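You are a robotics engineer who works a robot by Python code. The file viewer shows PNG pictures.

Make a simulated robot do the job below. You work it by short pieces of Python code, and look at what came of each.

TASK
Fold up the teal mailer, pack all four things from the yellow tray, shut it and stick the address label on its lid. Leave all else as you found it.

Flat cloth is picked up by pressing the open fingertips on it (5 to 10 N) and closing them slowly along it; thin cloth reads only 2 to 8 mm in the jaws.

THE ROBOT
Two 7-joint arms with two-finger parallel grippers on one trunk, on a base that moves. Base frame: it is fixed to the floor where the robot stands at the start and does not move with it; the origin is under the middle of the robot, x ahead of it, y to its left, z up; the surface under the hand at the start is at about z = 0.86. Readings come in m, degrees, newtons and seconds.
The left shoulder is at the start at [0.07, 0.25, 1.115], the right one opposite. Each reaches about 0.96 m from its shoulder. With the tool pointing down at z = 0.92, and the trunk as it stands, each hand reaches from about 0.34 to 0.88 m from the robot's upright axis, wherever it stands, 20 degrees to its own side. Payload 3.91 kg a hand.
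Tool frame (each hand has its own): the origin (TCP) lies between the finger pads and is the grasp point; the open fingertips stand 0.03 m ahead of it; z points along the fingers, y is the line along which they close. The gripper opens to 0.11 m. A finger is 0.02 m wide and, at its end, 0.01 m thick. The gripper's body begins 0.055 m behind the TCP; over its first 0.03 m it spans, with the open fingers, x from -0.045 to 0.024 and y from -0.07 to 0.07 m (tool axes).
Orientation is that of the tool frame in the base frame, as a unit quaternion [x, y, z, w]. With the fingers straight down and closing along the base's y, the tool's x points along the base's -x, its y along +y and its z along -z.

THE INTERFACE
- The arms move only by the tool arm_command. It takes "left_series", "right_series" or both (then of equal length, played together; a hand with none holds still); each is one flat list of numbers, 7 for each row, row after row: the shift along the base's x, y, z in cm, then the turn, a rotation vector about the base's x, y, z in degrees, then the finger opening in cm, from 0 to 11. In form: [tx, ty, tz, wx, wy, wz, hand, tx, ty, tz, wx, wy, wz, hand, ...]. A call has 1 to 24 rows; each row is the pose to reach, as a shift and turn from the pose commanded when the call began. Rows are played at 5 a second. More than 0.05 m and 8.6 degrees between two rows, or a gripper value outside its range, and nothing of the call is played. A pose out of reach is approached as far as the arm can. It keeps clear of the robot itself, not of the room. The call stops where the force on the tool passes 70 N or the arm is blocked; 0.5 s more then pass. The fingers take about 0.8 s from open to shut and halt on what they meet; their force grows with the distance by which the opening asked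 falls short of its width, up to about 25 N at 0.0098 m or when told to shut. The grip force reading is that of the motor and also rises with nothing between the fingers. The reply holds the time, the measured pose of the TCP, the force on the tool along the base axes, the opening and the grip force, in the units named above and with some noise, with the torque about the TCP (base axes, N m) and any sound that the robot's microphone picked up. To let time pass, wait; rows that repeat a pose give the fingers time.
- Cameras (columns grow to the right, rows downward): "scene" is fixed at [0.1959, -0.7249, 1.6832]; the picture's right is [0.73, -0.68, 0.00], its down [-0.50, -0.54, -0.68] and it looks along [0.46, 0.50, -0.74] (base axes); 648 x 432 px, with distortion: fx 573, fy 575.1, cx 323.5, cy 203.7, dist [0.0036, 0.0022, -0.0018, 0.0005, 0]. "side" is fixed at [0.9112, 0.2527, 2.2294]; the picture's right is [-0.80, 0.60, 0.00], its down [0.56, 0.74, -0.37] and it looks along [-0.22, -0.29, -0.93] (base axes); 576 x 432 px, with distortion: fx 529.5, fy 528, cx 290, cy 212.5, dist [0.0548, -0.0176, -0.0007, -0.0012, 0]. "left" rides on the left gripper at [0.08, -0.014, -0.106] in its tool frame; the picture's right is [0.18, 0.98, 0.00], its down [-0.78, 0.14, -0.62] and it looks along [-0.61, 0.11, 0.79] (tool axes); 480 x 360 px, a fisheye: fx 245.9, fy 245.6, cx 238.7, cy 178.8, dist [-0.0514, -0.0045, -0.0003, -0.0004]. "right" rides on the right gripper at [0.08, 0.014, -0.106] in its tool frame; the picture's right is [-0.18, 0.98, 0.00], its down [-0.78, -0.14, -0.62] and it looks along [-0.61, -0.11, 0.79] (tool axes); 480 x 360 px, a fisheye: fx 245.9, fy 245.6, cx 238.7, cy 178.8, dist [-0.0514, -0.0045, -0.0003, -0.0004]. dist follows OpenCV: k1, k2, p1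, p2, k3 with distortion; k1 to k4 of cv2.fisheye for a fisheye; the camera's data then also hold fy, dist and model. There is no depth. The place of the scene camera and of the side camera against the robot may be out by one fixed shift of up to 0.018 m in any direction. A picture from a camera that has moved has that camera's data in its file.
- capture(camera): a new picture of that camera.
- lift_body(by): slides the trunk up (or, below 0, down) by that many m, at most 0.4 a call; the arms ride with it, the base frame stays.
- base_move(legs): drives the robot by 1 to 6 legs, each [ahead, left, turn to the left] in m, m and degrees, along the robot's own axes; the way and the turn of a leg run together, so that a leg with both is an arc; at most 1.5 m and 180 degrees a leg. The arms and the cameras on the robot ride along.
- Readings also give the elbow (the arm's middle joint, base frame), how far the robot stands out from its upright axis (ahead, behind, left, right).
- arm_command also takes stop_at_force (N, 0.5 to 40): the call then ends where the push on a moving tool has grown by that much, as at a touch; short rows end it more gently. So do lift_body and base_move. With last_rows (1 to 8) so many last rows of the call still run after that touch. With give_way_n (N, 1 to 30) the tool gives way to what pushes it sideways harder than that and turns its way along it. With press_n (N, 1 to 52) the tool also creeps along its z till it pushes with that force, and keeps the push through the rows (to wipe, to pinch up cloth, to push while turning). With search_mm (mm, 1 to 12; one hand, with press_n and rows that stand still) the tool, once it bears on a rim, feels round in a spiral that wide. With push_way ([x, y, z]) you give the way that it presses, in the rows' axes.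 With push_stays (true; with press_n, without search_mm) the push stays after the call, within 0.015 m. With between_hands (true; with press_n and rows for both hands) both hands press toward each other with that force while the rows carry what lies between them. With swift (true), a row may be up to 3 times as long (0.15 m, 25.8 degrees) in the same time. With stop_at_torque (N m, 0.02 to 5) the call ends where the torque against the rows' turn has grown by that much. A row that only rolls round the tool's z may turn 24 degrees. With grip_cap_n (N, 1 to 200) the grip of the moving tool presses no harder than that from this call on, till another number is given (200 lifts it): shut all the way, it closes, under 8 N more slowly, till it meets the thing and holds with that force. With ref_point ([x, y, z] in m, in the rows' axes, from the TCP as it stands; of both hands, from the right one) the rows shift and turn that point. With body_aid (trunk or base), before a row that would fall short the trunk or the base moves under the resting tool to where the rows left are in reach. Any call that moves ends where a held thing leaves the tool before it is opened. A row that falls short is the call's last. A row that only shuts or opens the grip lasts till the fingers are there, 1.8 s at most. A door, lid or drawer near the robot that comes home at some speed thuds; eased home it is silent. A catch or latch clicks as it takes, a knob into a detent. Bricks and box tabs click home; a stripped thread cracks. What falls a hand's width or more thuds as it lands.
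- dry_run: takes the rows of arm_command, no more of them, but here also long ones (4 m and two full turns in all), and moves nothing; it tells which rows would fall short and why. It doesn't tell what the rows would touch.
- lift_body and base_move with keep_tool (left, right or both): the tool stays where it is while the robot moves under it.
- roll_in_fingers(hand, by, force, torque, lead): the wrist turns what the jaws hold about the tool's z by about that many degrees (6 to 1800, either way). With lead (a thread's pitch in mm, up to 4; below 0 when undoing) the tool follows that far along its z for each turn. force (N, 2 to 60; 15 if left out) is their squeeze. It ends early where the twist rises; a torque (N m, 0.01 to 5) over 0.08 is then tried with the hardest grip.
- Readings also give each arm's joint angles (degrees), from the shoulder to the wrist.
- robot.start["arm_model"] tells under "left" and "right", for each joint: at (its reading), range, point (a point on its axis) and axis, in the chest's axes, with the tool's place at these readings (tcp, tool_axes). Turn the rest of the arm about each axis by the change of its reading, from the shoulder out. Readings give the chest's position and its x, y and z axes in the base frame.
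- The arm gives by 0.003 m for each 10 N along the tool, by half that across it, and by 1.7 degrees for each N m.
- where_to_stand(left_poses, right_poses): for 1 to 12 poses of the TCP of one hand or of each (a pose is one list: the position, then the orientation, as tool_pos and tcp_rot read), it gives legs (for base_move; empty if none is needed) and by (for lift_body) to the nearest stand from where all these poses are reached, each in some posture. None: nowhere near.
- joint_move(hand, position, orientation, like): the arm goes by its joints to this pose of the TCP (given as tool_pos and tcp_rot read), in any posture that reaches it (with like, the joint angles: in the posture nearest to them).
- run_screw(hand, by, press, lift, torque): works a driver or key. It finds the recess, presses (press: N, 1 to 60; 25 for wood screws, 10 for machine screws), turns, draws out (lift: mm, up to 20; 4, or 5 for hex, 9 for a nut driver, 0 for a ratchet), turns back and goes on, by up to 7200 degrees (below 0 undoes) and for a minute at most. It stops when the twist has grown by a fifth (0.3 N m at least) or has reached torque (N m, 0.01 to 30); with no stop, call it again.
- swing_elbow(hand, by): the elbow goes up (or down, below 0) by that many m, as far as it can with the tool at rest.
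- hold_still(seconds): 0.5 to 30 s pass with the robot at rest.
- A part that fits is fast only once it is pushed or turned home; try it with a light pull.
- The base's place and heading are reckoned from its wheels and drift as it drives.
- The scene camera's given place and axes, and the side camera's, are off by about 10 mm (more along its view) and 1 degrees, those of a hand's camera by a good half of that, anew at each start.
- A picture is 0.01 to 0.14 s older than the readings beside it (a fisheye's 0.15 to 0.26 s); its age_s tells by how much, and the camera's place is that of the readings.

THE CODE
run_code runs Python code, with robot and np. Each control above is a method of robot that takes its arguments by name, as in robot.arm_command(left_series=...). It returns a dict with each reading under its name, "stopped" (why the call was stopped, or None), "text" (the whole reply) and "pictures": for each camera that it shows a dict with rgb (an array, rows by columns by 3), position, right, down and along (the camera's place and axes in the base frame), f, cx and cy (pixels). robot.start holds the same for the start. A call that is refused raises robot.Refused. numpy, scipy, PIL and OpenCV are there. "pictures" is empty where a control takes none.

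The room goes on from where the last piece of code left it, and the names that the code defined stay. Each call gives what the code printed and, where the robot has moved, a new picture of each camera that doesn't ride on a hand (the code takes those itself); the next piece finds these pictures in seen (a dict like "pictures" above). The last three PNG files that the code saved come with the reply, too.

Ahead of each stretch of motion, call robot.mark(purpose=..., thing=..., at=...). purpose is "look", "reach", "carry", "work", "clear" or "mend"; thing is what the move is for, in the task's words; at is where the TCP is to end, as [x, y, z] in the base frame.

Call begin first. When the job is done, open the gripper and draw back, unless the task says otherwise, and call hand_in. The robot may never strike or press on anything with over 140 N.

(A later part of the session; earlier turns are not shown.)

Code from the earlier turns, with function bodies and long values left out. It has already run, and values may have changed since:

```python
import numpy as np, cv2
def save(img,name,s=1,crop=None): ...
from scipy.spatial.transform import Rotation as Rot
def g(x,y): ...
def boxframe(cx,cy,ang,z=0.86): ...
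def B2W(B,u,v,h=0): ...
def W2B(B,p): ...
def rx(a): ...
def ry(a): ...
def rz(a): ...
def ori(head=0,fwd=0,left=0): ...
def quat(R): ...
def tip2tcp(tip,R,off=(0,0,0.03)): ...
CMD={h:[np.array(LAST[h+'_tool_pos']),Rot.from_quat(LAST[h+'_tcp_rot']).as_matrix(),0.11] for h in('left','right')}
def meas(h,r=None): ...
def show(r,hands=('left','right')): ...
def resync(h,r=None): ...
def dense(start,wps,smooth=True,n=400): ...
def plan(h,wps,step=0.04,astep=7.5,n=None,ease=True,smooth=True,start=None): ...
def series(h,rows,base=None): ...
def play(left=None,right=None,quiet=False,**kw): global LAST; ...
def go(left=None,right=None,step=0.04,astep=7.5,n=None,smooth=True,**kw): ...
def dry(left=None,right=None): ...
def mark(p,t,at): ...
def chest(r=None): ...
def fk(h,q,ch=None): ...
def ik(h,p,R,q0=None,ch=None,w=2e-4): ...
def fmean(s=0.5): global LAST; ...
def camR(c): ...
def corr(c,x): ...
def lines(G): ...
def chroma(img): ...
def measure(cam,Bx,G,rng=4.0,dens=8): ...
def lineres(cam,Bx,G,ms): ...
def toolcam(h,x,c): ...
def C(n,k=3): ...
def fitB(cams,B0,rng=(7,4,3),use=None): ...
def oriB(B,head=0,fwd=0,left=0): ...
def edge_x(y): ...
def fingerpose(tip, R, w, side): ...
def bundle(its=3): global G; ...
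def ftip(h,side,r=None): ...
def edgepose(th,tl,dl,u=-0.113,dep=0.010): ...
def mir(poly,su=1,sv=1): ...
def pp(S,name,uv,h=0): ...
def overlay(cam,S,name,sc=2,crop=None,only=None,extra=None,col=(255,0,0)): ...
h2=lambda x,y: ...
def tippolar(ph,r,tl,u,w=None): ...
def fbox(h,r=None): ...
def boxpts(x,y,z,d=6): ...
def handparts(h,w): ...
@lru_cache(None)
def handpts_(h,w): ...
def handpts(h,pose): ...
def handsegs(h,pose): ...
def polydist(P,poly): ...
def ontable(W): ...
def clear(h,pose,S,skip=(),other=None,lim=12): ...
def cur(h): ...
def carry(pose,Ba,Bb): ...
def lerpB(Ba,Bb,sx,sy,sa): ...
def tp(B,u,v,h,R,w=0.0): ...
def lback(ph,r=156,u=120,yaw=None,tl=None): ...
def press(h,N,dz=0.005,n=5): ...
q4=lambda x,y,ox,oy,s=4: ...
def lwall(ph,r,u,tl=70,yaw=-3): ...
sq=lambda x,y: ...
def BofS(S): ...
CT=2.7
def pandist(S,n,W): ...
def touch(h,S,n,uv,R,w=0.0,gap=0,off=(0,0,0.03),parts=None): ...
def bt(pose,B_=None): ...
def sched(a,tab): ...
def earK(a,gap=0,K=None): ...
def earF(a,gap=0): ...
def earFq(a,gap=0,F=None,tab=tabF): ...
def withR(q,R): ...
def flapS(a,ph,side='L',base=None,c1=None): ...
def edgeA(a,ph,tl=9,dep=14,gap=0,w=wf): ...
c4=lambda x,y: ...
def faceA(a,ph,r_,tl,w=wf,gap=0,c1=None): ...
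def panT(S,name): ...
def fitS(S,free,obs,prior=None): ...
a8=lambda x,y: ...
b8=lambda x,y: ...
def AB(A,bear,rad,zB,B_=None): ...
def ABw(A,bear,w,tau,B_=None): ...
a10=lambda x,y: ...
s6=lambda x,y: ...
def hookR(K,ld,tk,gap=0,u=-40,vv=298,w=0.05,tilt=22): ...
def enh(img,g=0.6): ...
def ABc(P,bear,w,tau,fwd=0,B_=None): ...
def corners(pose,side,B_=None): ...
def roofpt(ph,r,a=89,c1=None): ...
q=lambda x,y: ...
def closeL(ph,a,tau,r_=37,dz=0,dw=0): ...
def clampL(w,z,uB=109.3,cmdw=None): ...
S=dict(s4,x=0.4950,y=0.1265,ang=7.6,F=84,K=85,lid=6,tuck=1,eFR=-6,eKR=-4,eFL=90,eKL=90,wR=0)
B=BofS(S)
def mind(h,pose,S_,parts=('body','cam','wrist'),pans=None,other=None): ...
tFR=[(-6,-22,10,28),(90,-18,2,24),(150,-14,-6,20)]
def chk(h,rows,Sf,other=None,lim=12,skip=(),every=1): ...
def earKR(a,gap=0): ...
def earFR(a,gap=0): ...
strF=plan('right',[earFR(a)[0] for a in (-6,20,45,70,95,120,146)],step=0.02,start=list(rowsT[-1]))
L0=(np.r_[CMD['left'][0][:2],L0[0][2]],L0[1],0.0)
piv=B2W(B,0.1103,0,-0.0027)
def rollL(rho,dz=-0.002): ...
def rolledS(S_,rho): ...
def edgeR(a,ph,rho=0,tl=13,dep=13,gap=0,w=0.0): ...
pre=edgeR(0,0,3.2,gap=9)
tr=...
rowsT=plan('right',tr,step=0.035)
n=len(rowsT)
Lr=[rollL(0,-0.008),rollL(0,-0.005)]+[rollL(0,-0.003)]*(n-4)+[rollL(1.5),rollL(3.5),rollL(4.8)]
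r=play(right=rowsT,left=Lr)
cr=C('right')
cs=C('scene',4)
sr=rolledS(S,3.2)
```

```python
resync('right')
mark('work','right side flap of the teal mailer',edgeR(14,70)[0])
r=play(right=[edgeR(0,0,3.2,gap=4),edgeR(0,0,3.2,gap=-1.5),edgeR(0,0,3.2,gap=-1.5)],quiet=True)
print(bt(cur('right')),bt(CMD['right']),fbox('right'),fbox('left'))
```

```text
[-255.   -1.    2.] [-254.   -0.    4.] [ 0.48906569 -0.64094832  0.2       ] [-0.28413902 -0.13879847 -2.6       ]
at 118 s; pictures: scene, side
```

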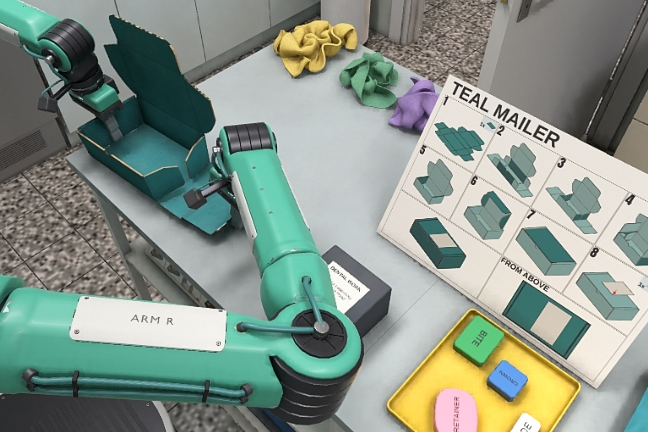

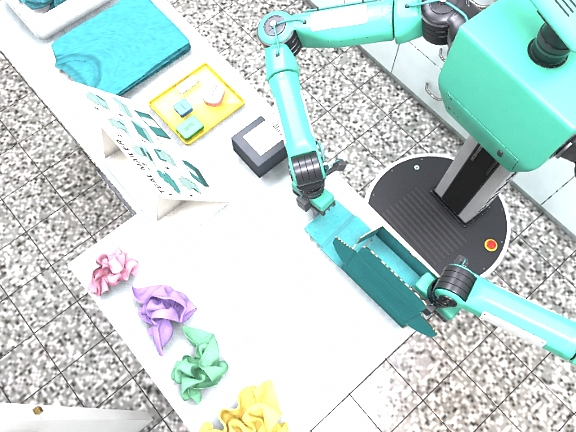

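```python
cr=C('right',5)
overlay(dict(cr,rgb=enh(cr['rgb'],0.7)),sr,'a.png',8,(200,100,320,220),only=['iR'],extra=handsegs('right',cur('right'))[:12])
```

```text
at 118 s; pictures: a.png
```

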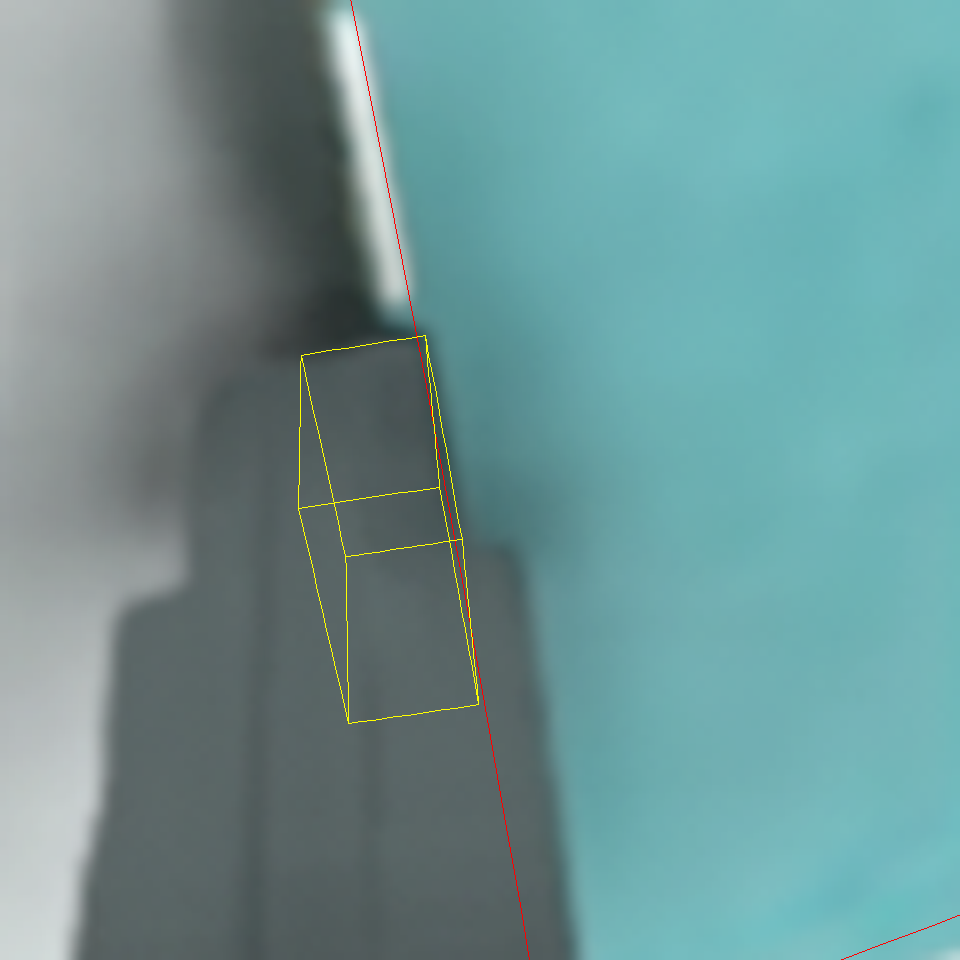

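```python
seq=[(3.2,0,0,4.8,-3.5),(2.4,0.5,4,2.2,-3.5),(1.5,1.5,11,0.2,-3.5),(0.7,4,20,-1.0,-3.2),(0.3,7,30,-1.3,-3),(0,10,41,-1.3,-2.5)]
Rr=[edgeR(a,ph,rho,gap=g) for rho,a,ph,hr,g in seq]; Lr=[rollL(hr,-0.004) for rho,a,ph,hr,g in seq]
r=play(right=Rr,left=Lr)
cr=C('right'); cs=C('scene',4)
sr=flapS(10,41,'R',base=S)
overlay(dict(cr,rgb=enh(cr['rgb'],0.7)),sr,'a.png',2,only=['base','eKR','eFR','oR','sR','iR'])
overlay(cs,sr,'b.png',5,(100,100,300,270),only=['base','F','eKR','eFR','oR','sR','iR'])
print(fbox('right'),fbox('left'))
```

```text
!! off left [-0.0001  0.0011  0.0038] 0.5
t=119.4 stopped=None
 left tcp [0.4747 0.2295 0.8999] tip [0.4773 0.2303 0.87  ] F [-2.6, 5.2, 8.7] T [-0.49, -0.28, -0.05] w 0.0089 g 24.7 q [75.9, 53.8, -94.0, 122.7, -110.8, 81.4, -101.6]
 right tcp [ 0.5236 -0.1066  0.9432] tip [ 0.5226 -0.0999  0.914 ] F [-0.8, -2.1, 0.0] T [-0.03, 0.0, -0.01] w 0.0000 g 18.8 q [74.4, 39.6, -83.2, 110.0, -96.1, 79.6, -118.3]
 | left joints allow a turn about the tool's z of: [70.0, -280.0]
 | right joints allow a turn about the tool's z of: [290.0, -50.0]
[ 1.97574752  1.07071085 -0.        ] [-5.49818742  1.88942718 -8.7       ]
at 119 s; pictures: scene, side, a.png, b.png
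```

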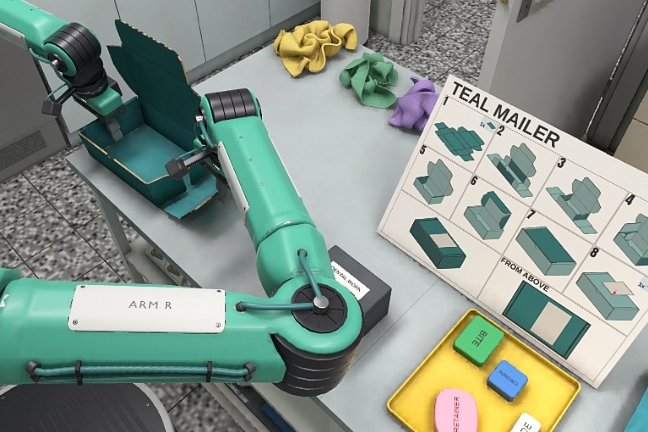

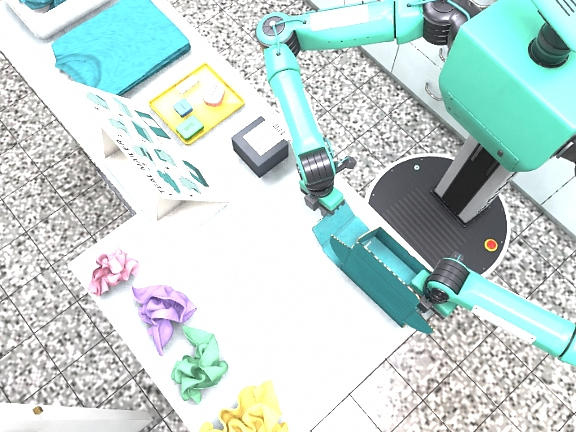

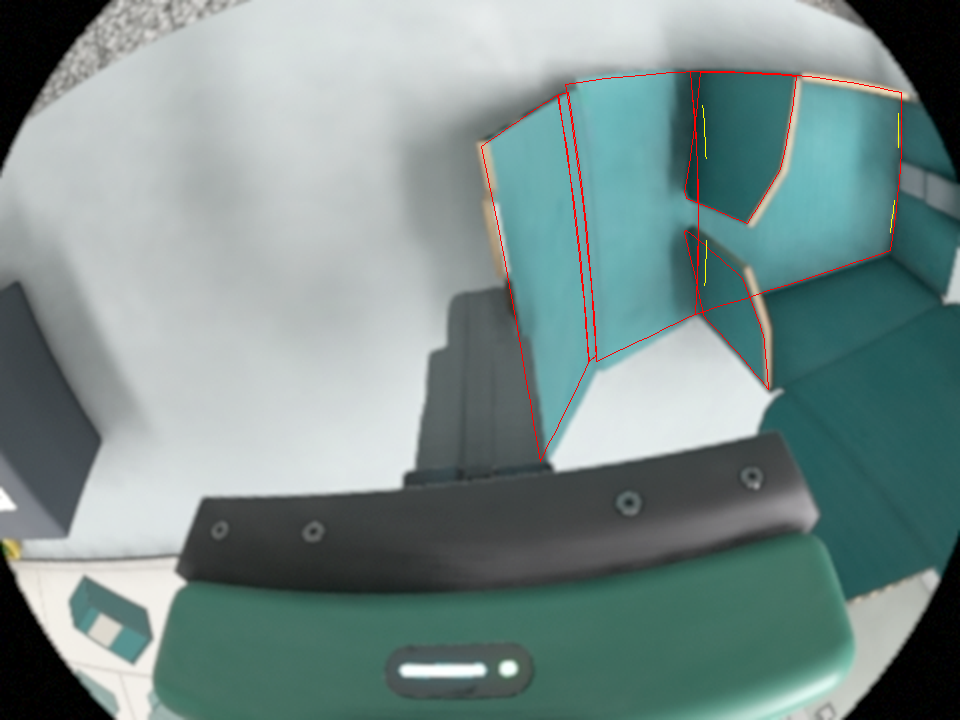

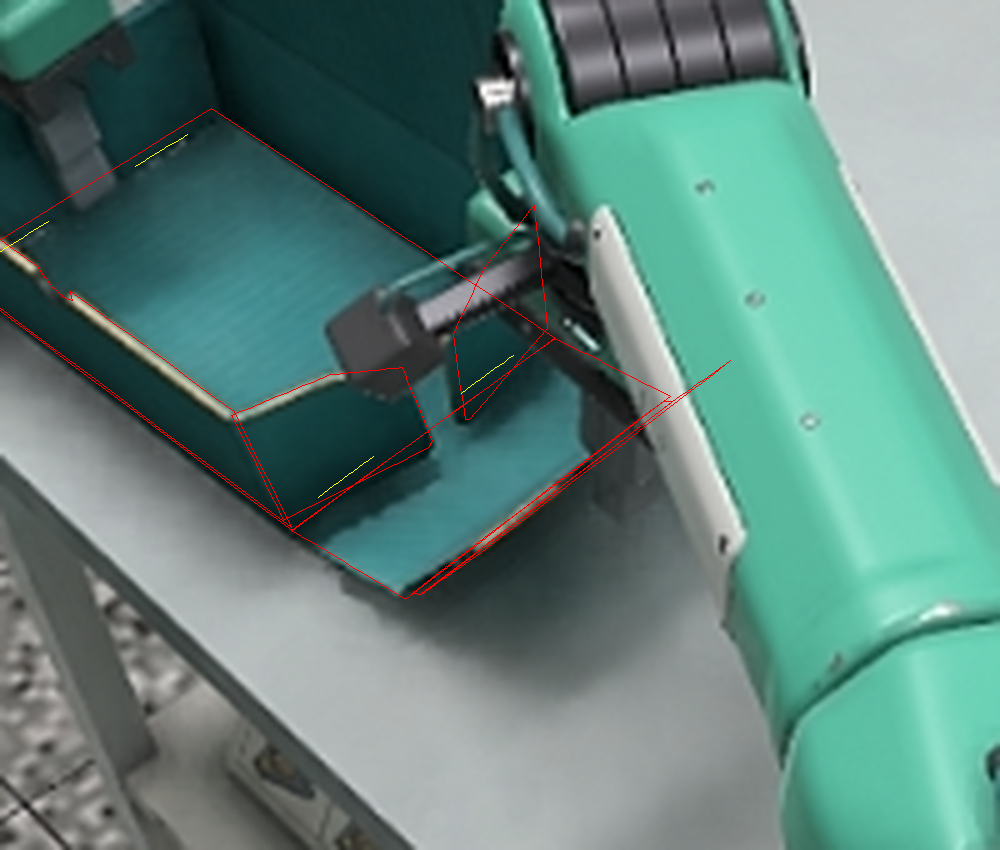

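```python
def faceR(a,ph,r_,tl,w=0.0,gap=0,c1=None):
    s=flapS(a,ph,'R',base=S,c1=c1); R=oriB(B,0,0,tl)
    return touch('right',s,'iR',(-182.5-r_,0),R,w,gap=gap,off=(0,w/2+0.005,0.03),parts=('tip+','fin+'))
Rr=[edgeR(11,52,gap=-2),edgeR(12,62,gap=-1.5),edgeR(14,70,gap=-1.2)]
fs=[(13,73,45,16,0),(14,74,33,21,0),(20,75,31,22,0),(29,76,31,22,0.012),(40,77,33,21,0.028)]
Rr+=[faceR(*f) for f in fs]
sts=[(11,52),(12,62),(14,70)]+[f[:2] for f in fs]
chk('right',Rr,lambda i:flapS(*sts[i],'R',base=S),cur('left'),14)
r=play(right=Rr)
cr=C('right'); cs=C('scene',4)
sr=flapS(40,77,'R',base=dict(S,eFR=80,eKR=80))
overlay(dict(cr,rgb=enh(cr['rgb'],0.7)),sr,'a.png',2,only=['base','eKR','eFR','oR','sR','iR'])
overlay(cs,sr,'b.png',5,(100,100,300,270),only=['base','F','eKR','eFR','oR','sR','iR'])
print(fbox('right'),fbox('left'))
```

```text
0 [-215.    0.   60.] w0 ['tip+/iR 0', 'fin+/iR 8', 'tip-/iR 7', 'fin-/iR 11'] [75, 38, -83, 109, -96, 80, -118]  elb [ 0.39 -0.48  1.13]
1 [-203.    0.   66.] w0 ['tip+/iR 0', 'fin+/iR 9', 'tip-/iR 8', 'fin-/iR 11'] [76, 36, -83, 109, -96, 81, -116]  elb [ 0.39 -0.47  1.13]
2 [-191.    0.   71.] w0 ['tip+/iR 0', 'fin+/iR 9', 'tip-/iR 6', 'fin-/iR 12'] [76, 35, -83, 109, -96, 81, -115]  elb [ 0.4  -0.46  1.13]
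3 [-193.    0.   62.] w0 ['tip+/iR 0', 'fin+/iR 3', 'tip-/iR 10'] [74, 36, -82, 109, -95, 78, -117]  elb [ 0.39 -0.47  1.13]
4 [-190.   -0.   51.] w0 ['tip+/iR 0', 'fin+/iR 1', 'tip-/iR 9'] [71, 38, -81, 109, -94, 74, -120]  elb [ 0.38 -0.48  1.11]
5 [-183.   -0.   57.] w0 ['tip+/iR 0', 'fin+/iR 4', 'tip-/iR 9'] [71, 38, -80, 109, -94, 73, -119]  elb [ 0.38 -0.48  1.11]
6 [-177.   -0.   65.] w12 ['tip+/iR 0', 'fin+/iR 8'] [72, 37, -80, 109, -93, 74, -119]  elb [ 0.39 -0.47  1.12]
7 [-168.   -0.   74.] w28 ['tip+/iR 0', 'fin+/iR 12'] [73, 35, -80, 109, -94, 75, -117]  elb [ 0.39 -0.46  1.12]
t=121.5 stopped=None
 left tcp [0.475  0.2291 0.8999] tip [0.4776 0.2299 0.87  ] F [-1.1, 3.7, 9.5] T [-0.52, 0.3, -0.16] w 0.0089 g 24.9 q [76.0, 53.8, -94.0, 122.8, -110.8, 81.5, -101.5]
 right tcp [ 0.5166 -0.0514  0.9648] tip [ 0.5151 -0.0407  0.9368] F [1.4, -1.2, -0.1] T [-0.04, -0.01, 0.02] w 0.0277 g 0.1 q [74.1, 35.5, -80.8, 109.9, -93.4, 75.0, -115.4]
 | right joints allow a turn about the tool's z of: [290.0, -50.0]
[ 1.37461759 -1.22899409  0.1       ] [-3.81297953  0.60098845 -9.5       ]
at 122 s; pictures: scene, side, a.png, b.png
```

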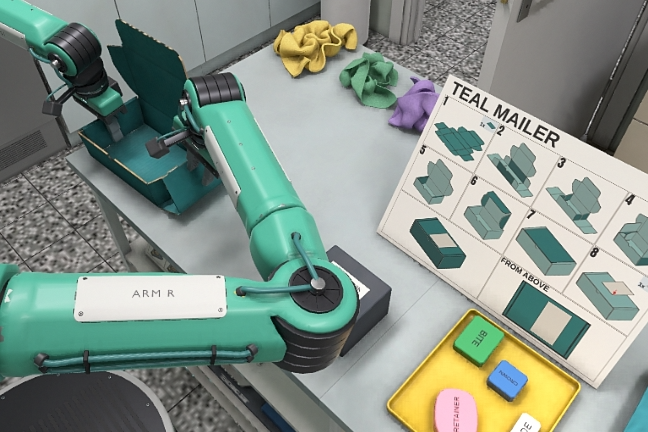

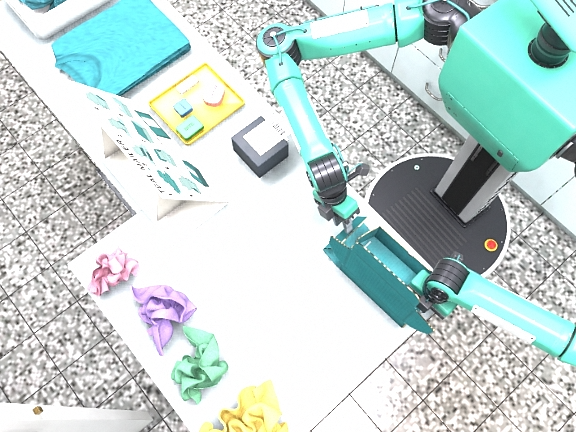

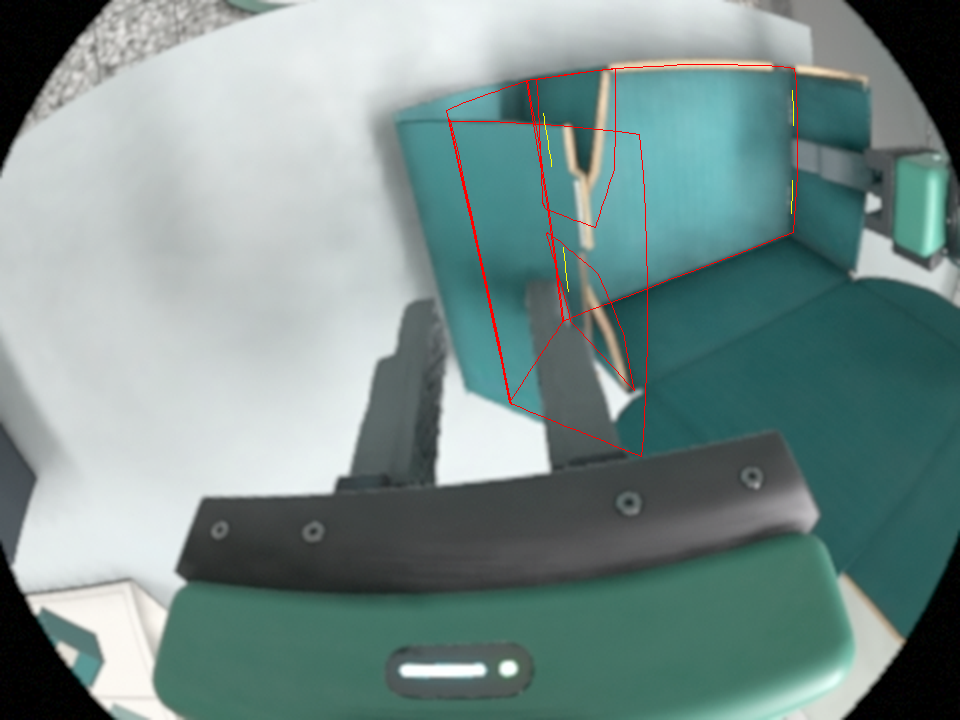

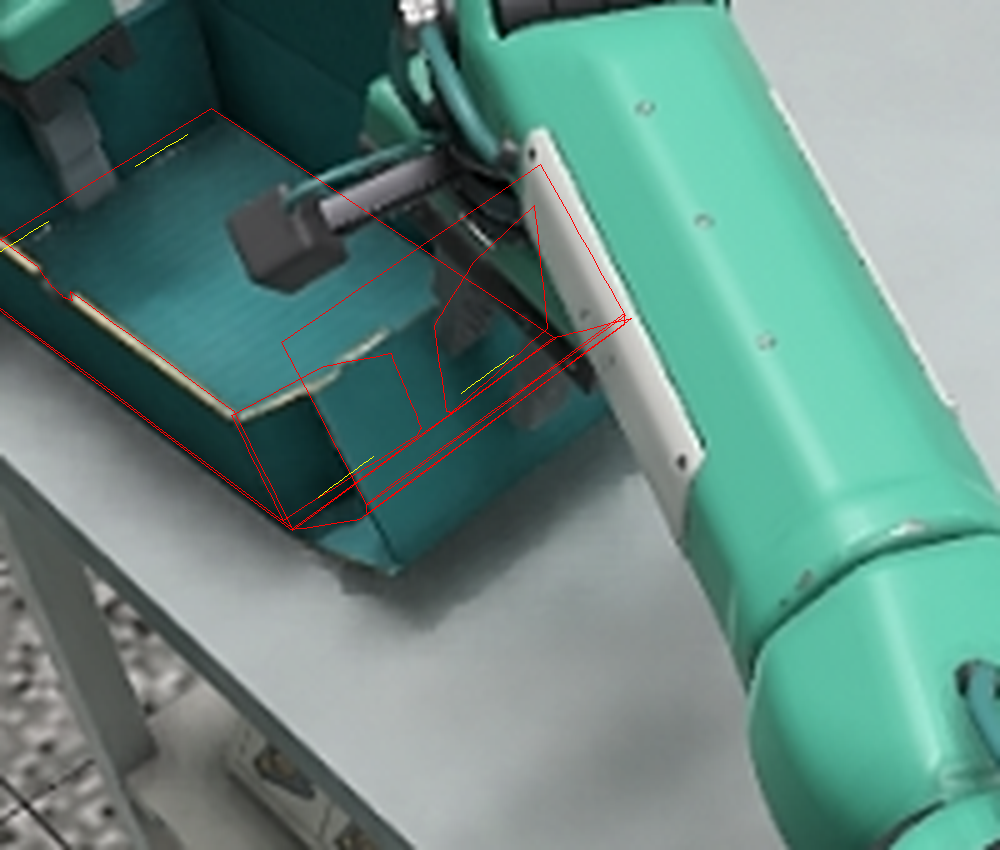

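```python
obs=[(cr,'iR',(-249,-59.5,-1.35),h2(568,125)),(cr,'oR',(-176,-66,-2.7),h2(398,112)),(cr,'oR',(-176,66,-2.7),h2(467,392)),
     (cs,'oR',(-176,-66,-1.35),q4(393,574,100,100,5)),(cs,'iR',(-249,-59.5,-1.35),q4(308,390,100,100,5))]
sr=fitS(dict(sr,eFR=74,eKR=74),['oR','sR','iR'],obs,prior={'sR':(47,15)})
overlay(dict(cr,rgb=enh(cr['rgb'],0.7)),sr,'a.png',4,(170,20,380,250),only=['base','eKR','eFR','oR','sR','iR'])
save(enh(cs['rgb'],0.5),'b.png',10,(135,150,235,230))
overlay(dict(cs,rgb=enh(cs['rgb'],0.5)),sr,'c.png',10,(135,150,235,230),only=['base','F','eKR','eFR','oR','sR','iR'])
```

```text
{'oR': 21.4, 'sR': 44.2, 'iR': 57.8} res [0.4 0.8 0.3 2.1 0.9 2.7 0.  0.2 0.3 1.7 0.2]
at 122 s; pictures: a.png, b.png, c.png
```

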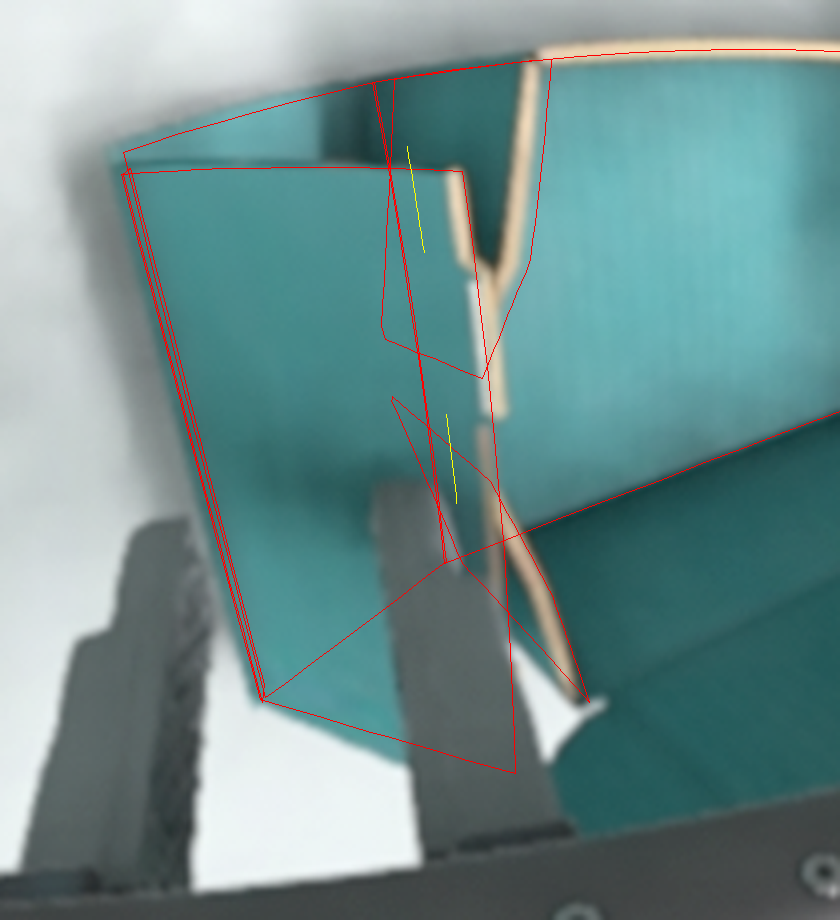

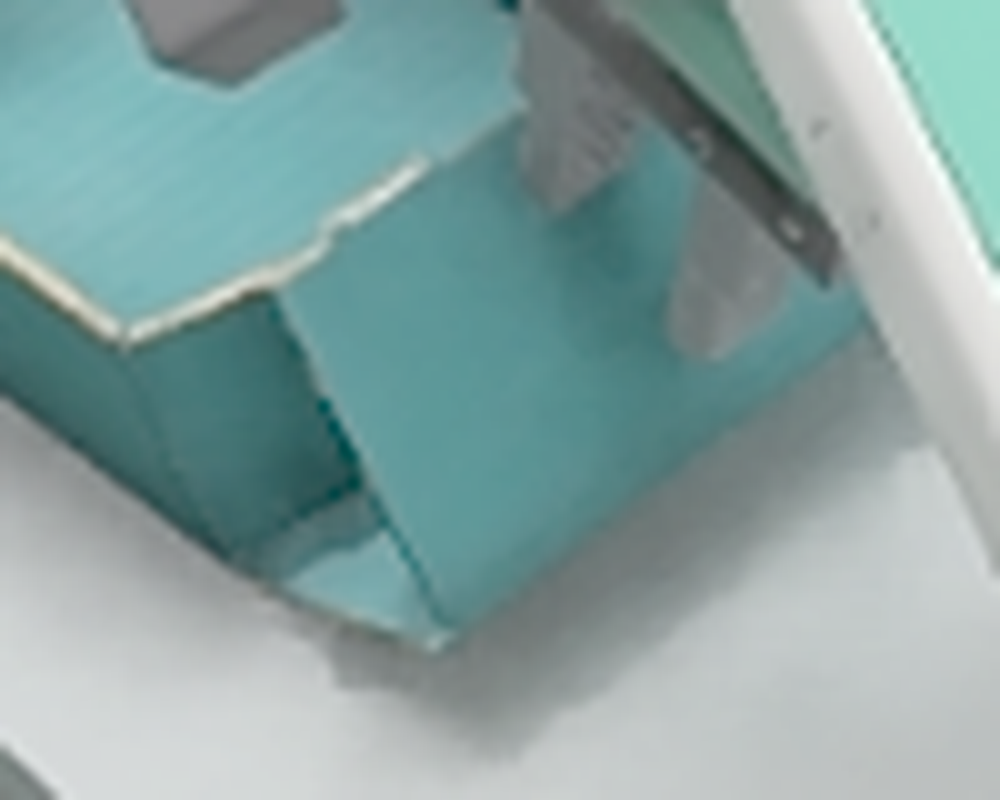

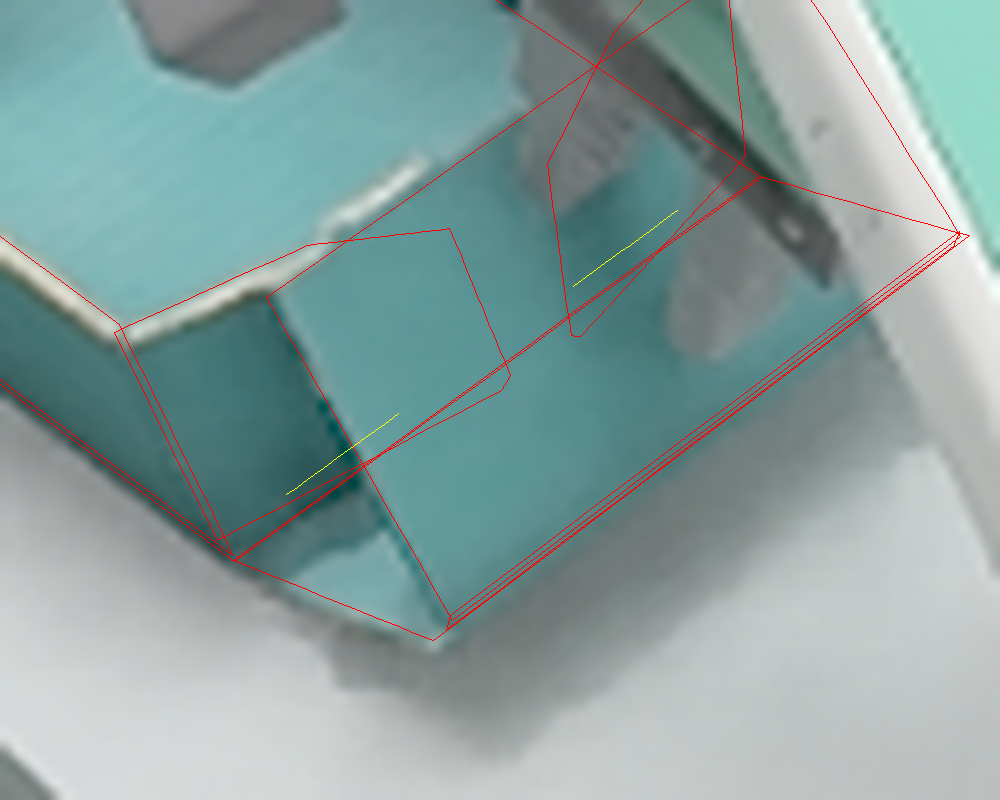

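```python
cl=C('left',8)
save(enh(cl['rgb'],0.55),'a.png',6,(0,50,110,210))
overlay(dict(cl,rgb=enh(cl['rgb'],0.55)),sr,'b.png',6,(0,50,110,210),only=['base','eKR','eFR','oR'])
cd=C('side',5); save(cd['rgb'],'c.png',8,(310,200,420,310))
```

```text
at 122 s; pictures: a.png, b.png, c.png
```

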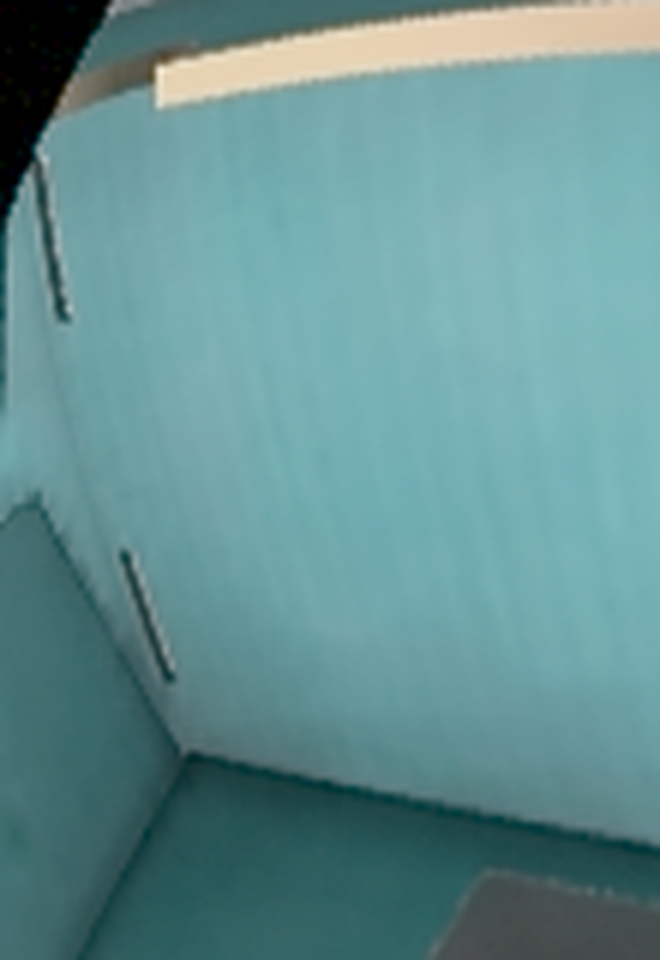

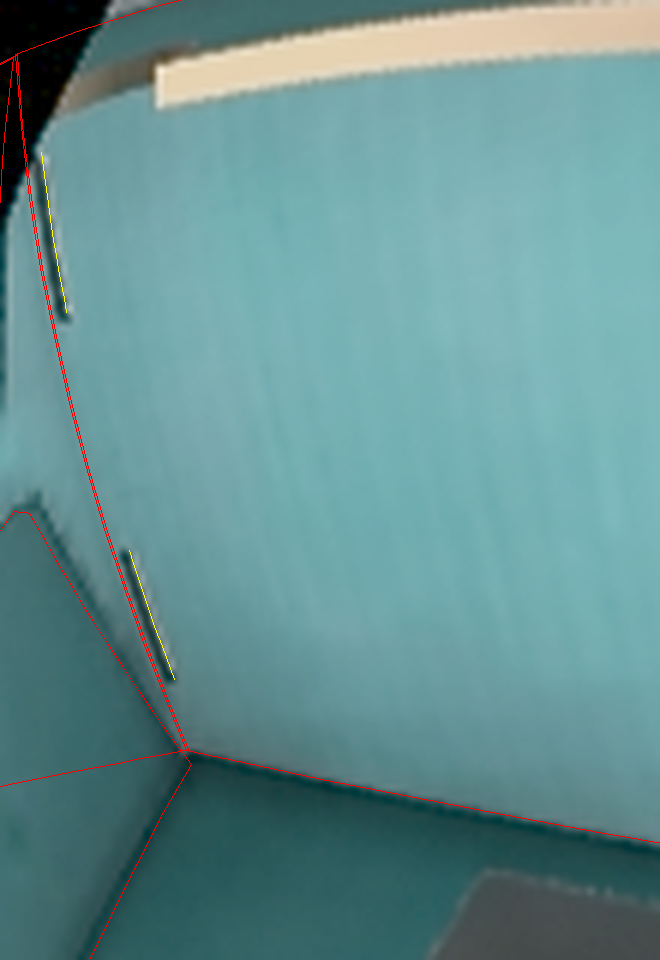

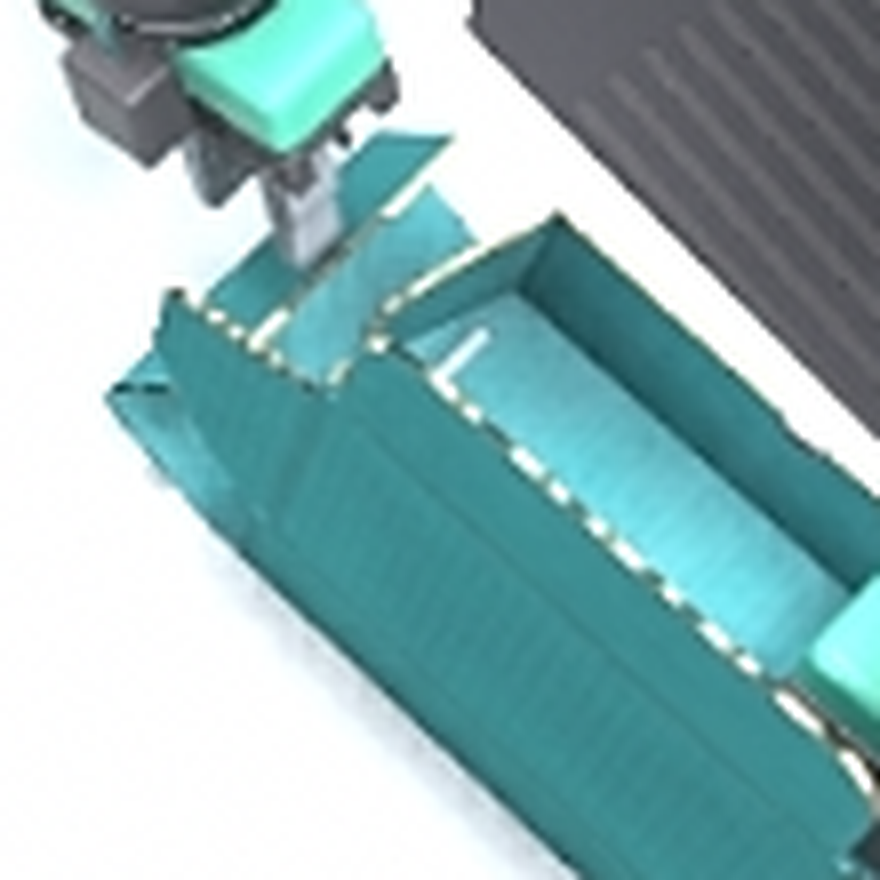

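```python
S.update(eFR=74,eKR=76)
w_=0.028
dn=[(18,88,47,24),(14,72,32,28),(13,64,16,31)]
up=[(14,68,13,31),(17,77,13,30),(22,81,13,28),(28,82,13,26),(36,82,13,24)]
Rr=[faceR(*f,w_) for f in dn]; Ru=[faceR(*f,w_) for f in up]
chk('right',Rr+Ru,lambda i:flapS(*(dn+up)[i][:2],'R',base=S),cur('left'),14)
mark('mend','right side flap of the teal mailer',Ru[-1][0])
r=play(right=Rr+Ru[:2],left=[rollL(-1.5,-0.006)],quiet=True); print(fbox('right'),fbox('left'))
r=play(right=Ru[2:],stop_at_force=9)
cr=C('right'); cs=C('scene',4); cl=C('left')
sr=flapS(36,82,'R',base=dict(S,eFR=78,eKR=80))
overlay(dict(cr,rgb=enh(cr['rgb'],0.7)),sr,'a.png',2,only=['base','eKR','eFR','oR','sR','iR'])
overlay(cs,sr,'b.png',5,(100,100,300,270),only=['base','F','eKR','eFR','oR','sR','iR'])
print(fbox('right'),fbox('left'))
```

```text
0 [-185.   -0.   64.] w28 ['tip+/iR 0', 'fin+/iR 10'] [72, 39, -80, 109, -92, 72, -121]  elb [ 0.38 -0.48  1.11]
1 [-203.   -0.   43.] w28 ['tip+/iR 0', 'fin+/iR 3'] [68, 42, -79, 108, -90, 68, -126]  elb [ 0.36 -0.5   1.1 ]
2 [-205.   -0.   23.] w28 ['tip+/iR 0', 'fin+/iR 0', 'tip-/table 13'] [65, 43, -79, 107, -90, 64, -130]  elb [ 0.35 -0.51  1.09]
3 [-202.   -0.   22.] w28 ['tip+/iR 0', 'fin+/iR 2', 'tip-/table 12'] [65, 43, -79, 107, -90, 64, -130]  elb [ 0.35 -0.51  1.09]
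4 [-198.   -0.   28.] w28 ['tip+/sR 14', 'tip+/iR 0', 'fin+/iR 6'] [66, 42, -79, 107, -91, 65, -128]  elb [ 0.35 -0.5   1.09]
5 [-193.    0.   35.] w28 ['tip+/sR 13', 'tip+/iR 0', 'fin+/iR 9'] [67, 41, -80, 108, -92, 67, -126]  elb [ 0.36 -0.5   1.1 ]
6 [-187.    0.   42.] w28 ['tip+/sR 13', 'tip+/iR 0', 'fin+/iR 11'] [69, 40, -80, 108, -93, 69, -123]  elb [ 0.37 -0.49  1.1 ]
7 [-180.    0.   51.] w28 ['tip+/sR 12', 'tip+/iR 0', 'fin+/iR 13'] [71, 38, -81, 108, -93, 71, -120]  elb [ 0.38 -0.48  1.11]
!! off left [0.0001 0.0009 0.0059] 0.7
[ 2.00902384 -1.44700492 -0.2       ] [ -4.22269138   0.64720745 -14.1       ]
t=124.7 stopped=None
 left tcp [0.475  0.2291 0.8999] tip [0.4775 0.2299 0.87  ] F [-0.3, 3.7, 13.6] T [-0.58, 0.19, -0.08] w 0.0090 g 25.3 q [76.0, 53.7, -94.0, 122.6, -110.7, 81.5, -101.6]
 right tcp [ 0.5182 -0.0637  0.9405] tip [ 0.5166 -0.0516  0.9131] F [0.3, -2.3, -1.4] T [-0.07, -0.02, -0.01] w 0.0278 g 0.0 q [70.4, 38.1, -80.2, 109.3, -93.7, 71.5, -119.5]
 | right joints allow a turn about the tool's z of: [290.0, -50.0]
[2.31947266 0.00682504 1.4       ] [ -3.70717442  -0.19198398 -13.6       ]
at 125 s; pictures: scene, side, a.png, b.png
```

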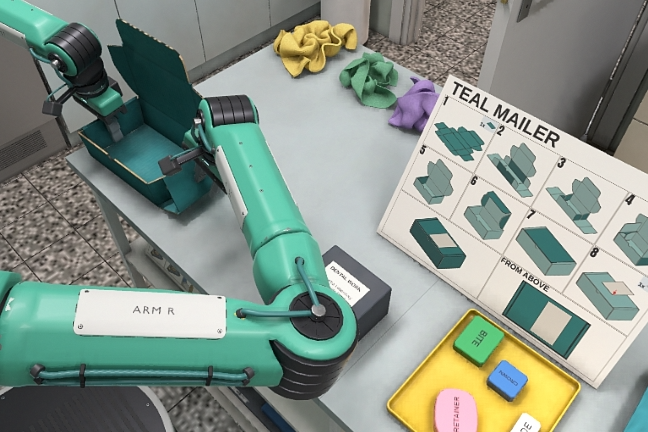

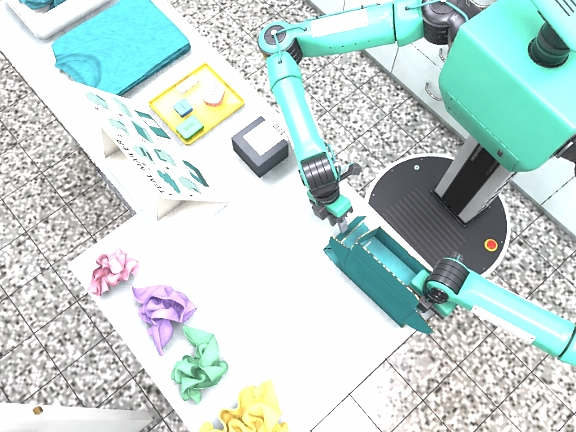

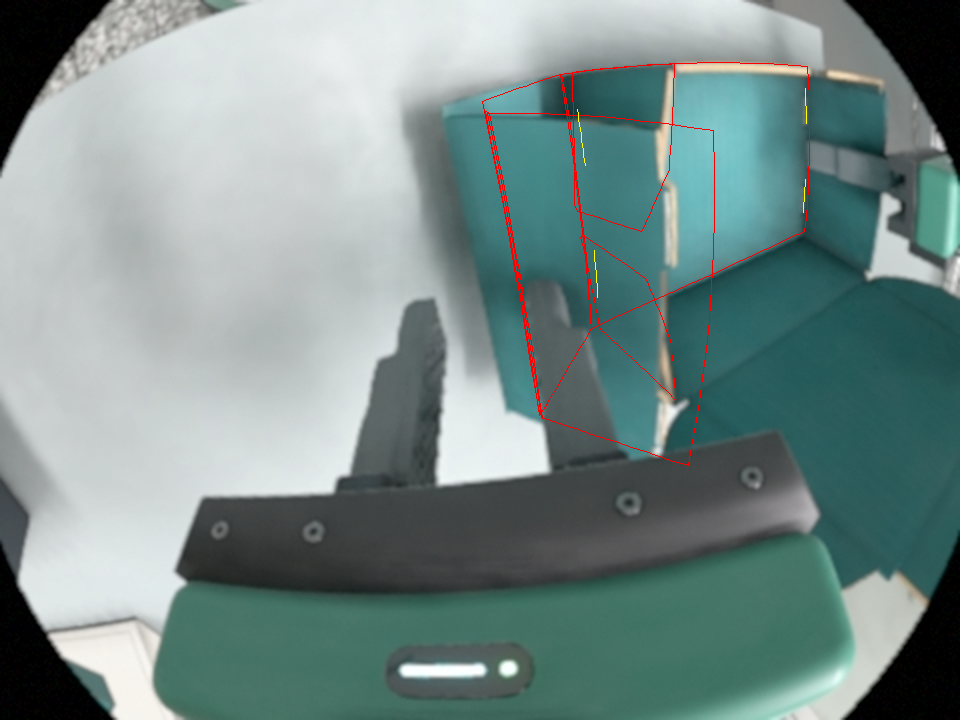

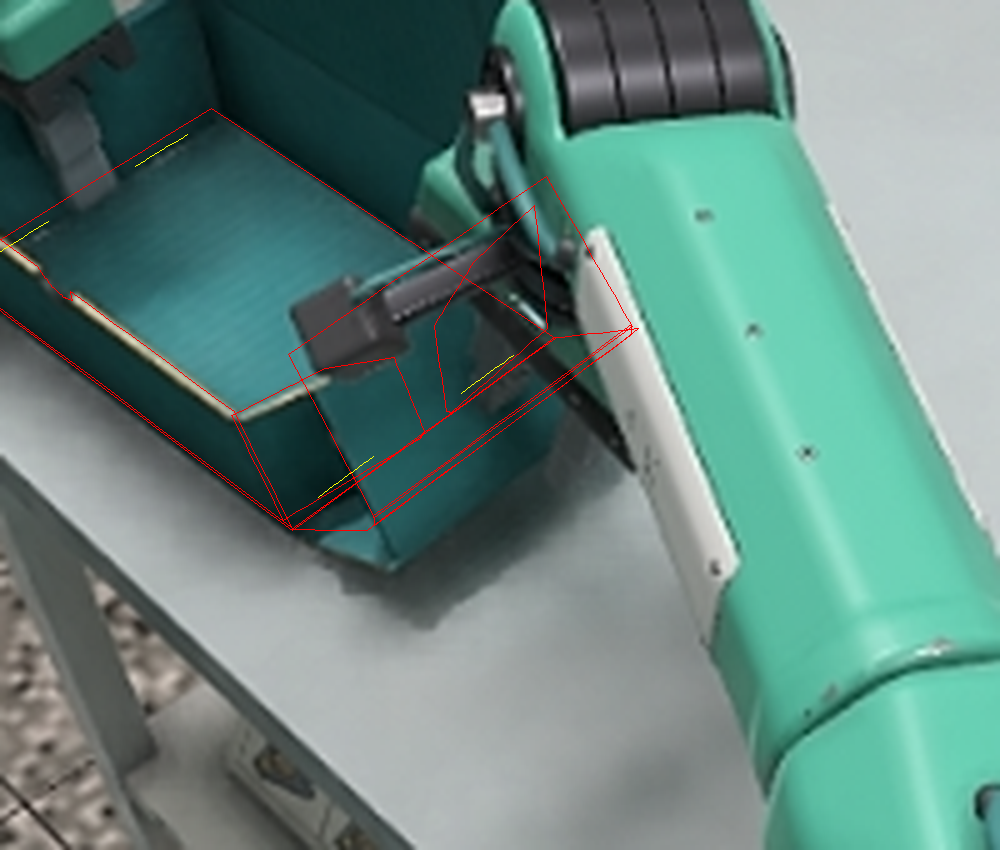

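```python
def kneeR(a,tl,dep=7,gap=0,w=0.0,c1=40):
    s=flapS(a,70,'R',base=S,c1=c1); R=oriB(B,0,0,tl)
    e=pp(s,'sR',(-179,0),h=-CT-1.2)[0]-R[:,1]*gap/1000
    return (tip2tcp(e,R,(0,w/2+0.010,0.03-dep/1000)),R,w)
def Aedge(p):
    return (W2B(B,p[0]+p[1]@np.array([0,p[2]/2+0.010,0.03]))*1000).round(1)
print(Aedge(cur('right')),Aedge(CMD['right']))
def Apose(u,z,tl,w): 
    R=oriB(B,0,0,tl); return (tip2tcp(B2W(B,u/1000,0,z/1000),R,(0,w/2+0.010,0.03)),R,w)
dn=[Apose(-172,47,24,0.018),Apose(-183,32,24,0.004),Apose(-186,15,24,0),kneeR(13,24,dep=5,gap=2)]
up=[kneeR(a,24,dep=5) for a in (15,19)]; up2=[kneeR(a,24,dep=5) for a in (24,30,37)]
for p in dn+up+up2: print(Aedge(p),clear('right',p,flapS(12,55,'R',base=S),lim=10))
```

```text
[-157.5   -2.1   59.7] [-157.6    0.    60.8]
[-172.   -0.   47.] ['tip+/iR 7', 'fin+/iR 7', 'tip-/iR 8', 'fin-/iR 8']
[-183.    0.   32.] ['tip+/iR 1', 'fin+/iR 1', 'tip-/iR 10']
[-186.    0.   15.] ['tip+/sR 6', 'tip+/iR 5', 'fin+/iR 0', 'tip-/table 9']
[-177.9    0.     9.5] ['tip+/oR 4', 'tip+/sR 1', 'tip+/iR 0', 'tip+/table 8', 'fin+/iR 0', 'tip-/table 4']
[-175.4    0.    12.8] ['tip+/oR 1', 'tip+/sR 0', 'tip+/iR 0', 'fin+/iR 1', 'tip-/sR 7', 'tip-/iR 7', 'tip-/table 7', 'fin-/iR 7']
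[-174.     0.    17.6] ['tip+/oR 3', 'tip+/sR 0', 'tip+/iR 0', 'fin+/iR 0', 'tip-/oR 9', 'tip-/sR 4', 'tip-/iR 3', 'fin-/iR 4']
[-171.7   -0.    23.5] ['tip+/oR 8', 'tip+/sR 3', 'tip+/iR 0', 'fin+/iR 0', 'tip-/oR 8', 'tip-/sR 3', 'tip-/iR 0', 'fin-/iR 0']
[-168.2   -0.    30.2] ['tip+/sR 8', 'tip+/iR 4', 'fin+/iR 3', 'tip-/sR 7', 'tip-/iR 0', 'fin-/iR 0']
[-163.4    0.    37.6] ['tip-/iR 1', 'fin-/iR 0']
at 125 s; pictures: none, as the robot has not moved
```

```python
up=[kneeR(15,24,dep=6),kneeR(19,24,dep=7)]; up2=[kneeR(a,24,dep=8) for a in (24,30,37)]
mark('mend','right side flap of the teal mailer',up2[-1][0])
r=play(right=dn+up,quiet=True); print(fbox('right'),fbox('left'))
r=play(right=up2,stop_at_force=6)
cr=C('right'); cs=C('scene',4); cl=C('left')
sr=flapS(37,55,'R',base=dict(S,eFR=78,eKR=80))
overlay(dict(cr,rgb=enh(cr['rgb'],0.7)),sr,'a.png',2,only=['base','eKR','eFR','oR','sR','iR'])
overlay(cs,sr,'b.png',5,(100,100,300,270),only=['base','F','eKR','eFR','oR','sR','iR'])
print(fbox('right'),fbox('left'),Aedge(cur('right')))
```

```text
[ 3.8856498 -0.3895197 -0.8      ] [ -4.13025339   1.46663116 -13.7       ]
t=127.6 stopped=stopped in row 3 (right hand): the force on the tool changed by as much as was asked; the commanded pose now lies on the row's line, as far along as the tool got
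 left tcp [0.4757 0.2293 0.8995] tip [0.4782 0.2299 0.8696] F [0.1, 3.2, 3.3] T [-0.17, 0.13, 0.02] w 0.0089 g 25.2 q [75.9, 54.1, -93.9, 122.8, -110.5, 81.3, -101.8]
 right tcp [ 0.5187 -0.0654  0.9093] tip [ 0.5171 -0.0535  0.8818] F [0.8, -3.0, -0.9] T [-0.05, 0.0, -0.01] w 0.0000 g 19.4 q [67.8, 37.6, -81.5, 107.9, -96.5, 69.7, -120.4]
 | right joints allow a turn about the tool's z of: [290.0, -50.0]
 | stopped in row 3 (right hand): the force on the tool changed by as much as was asked; the commanded pose now lies on the row's line, as far along as the tool got
[ 3.07945173 -0.39620326  0.9       ] [-3.15866409 -0.522342   -3.3       ] [-172.2   -1.8   22.6]
at 128 s; pictures: scene, side, a.png, b.png
```

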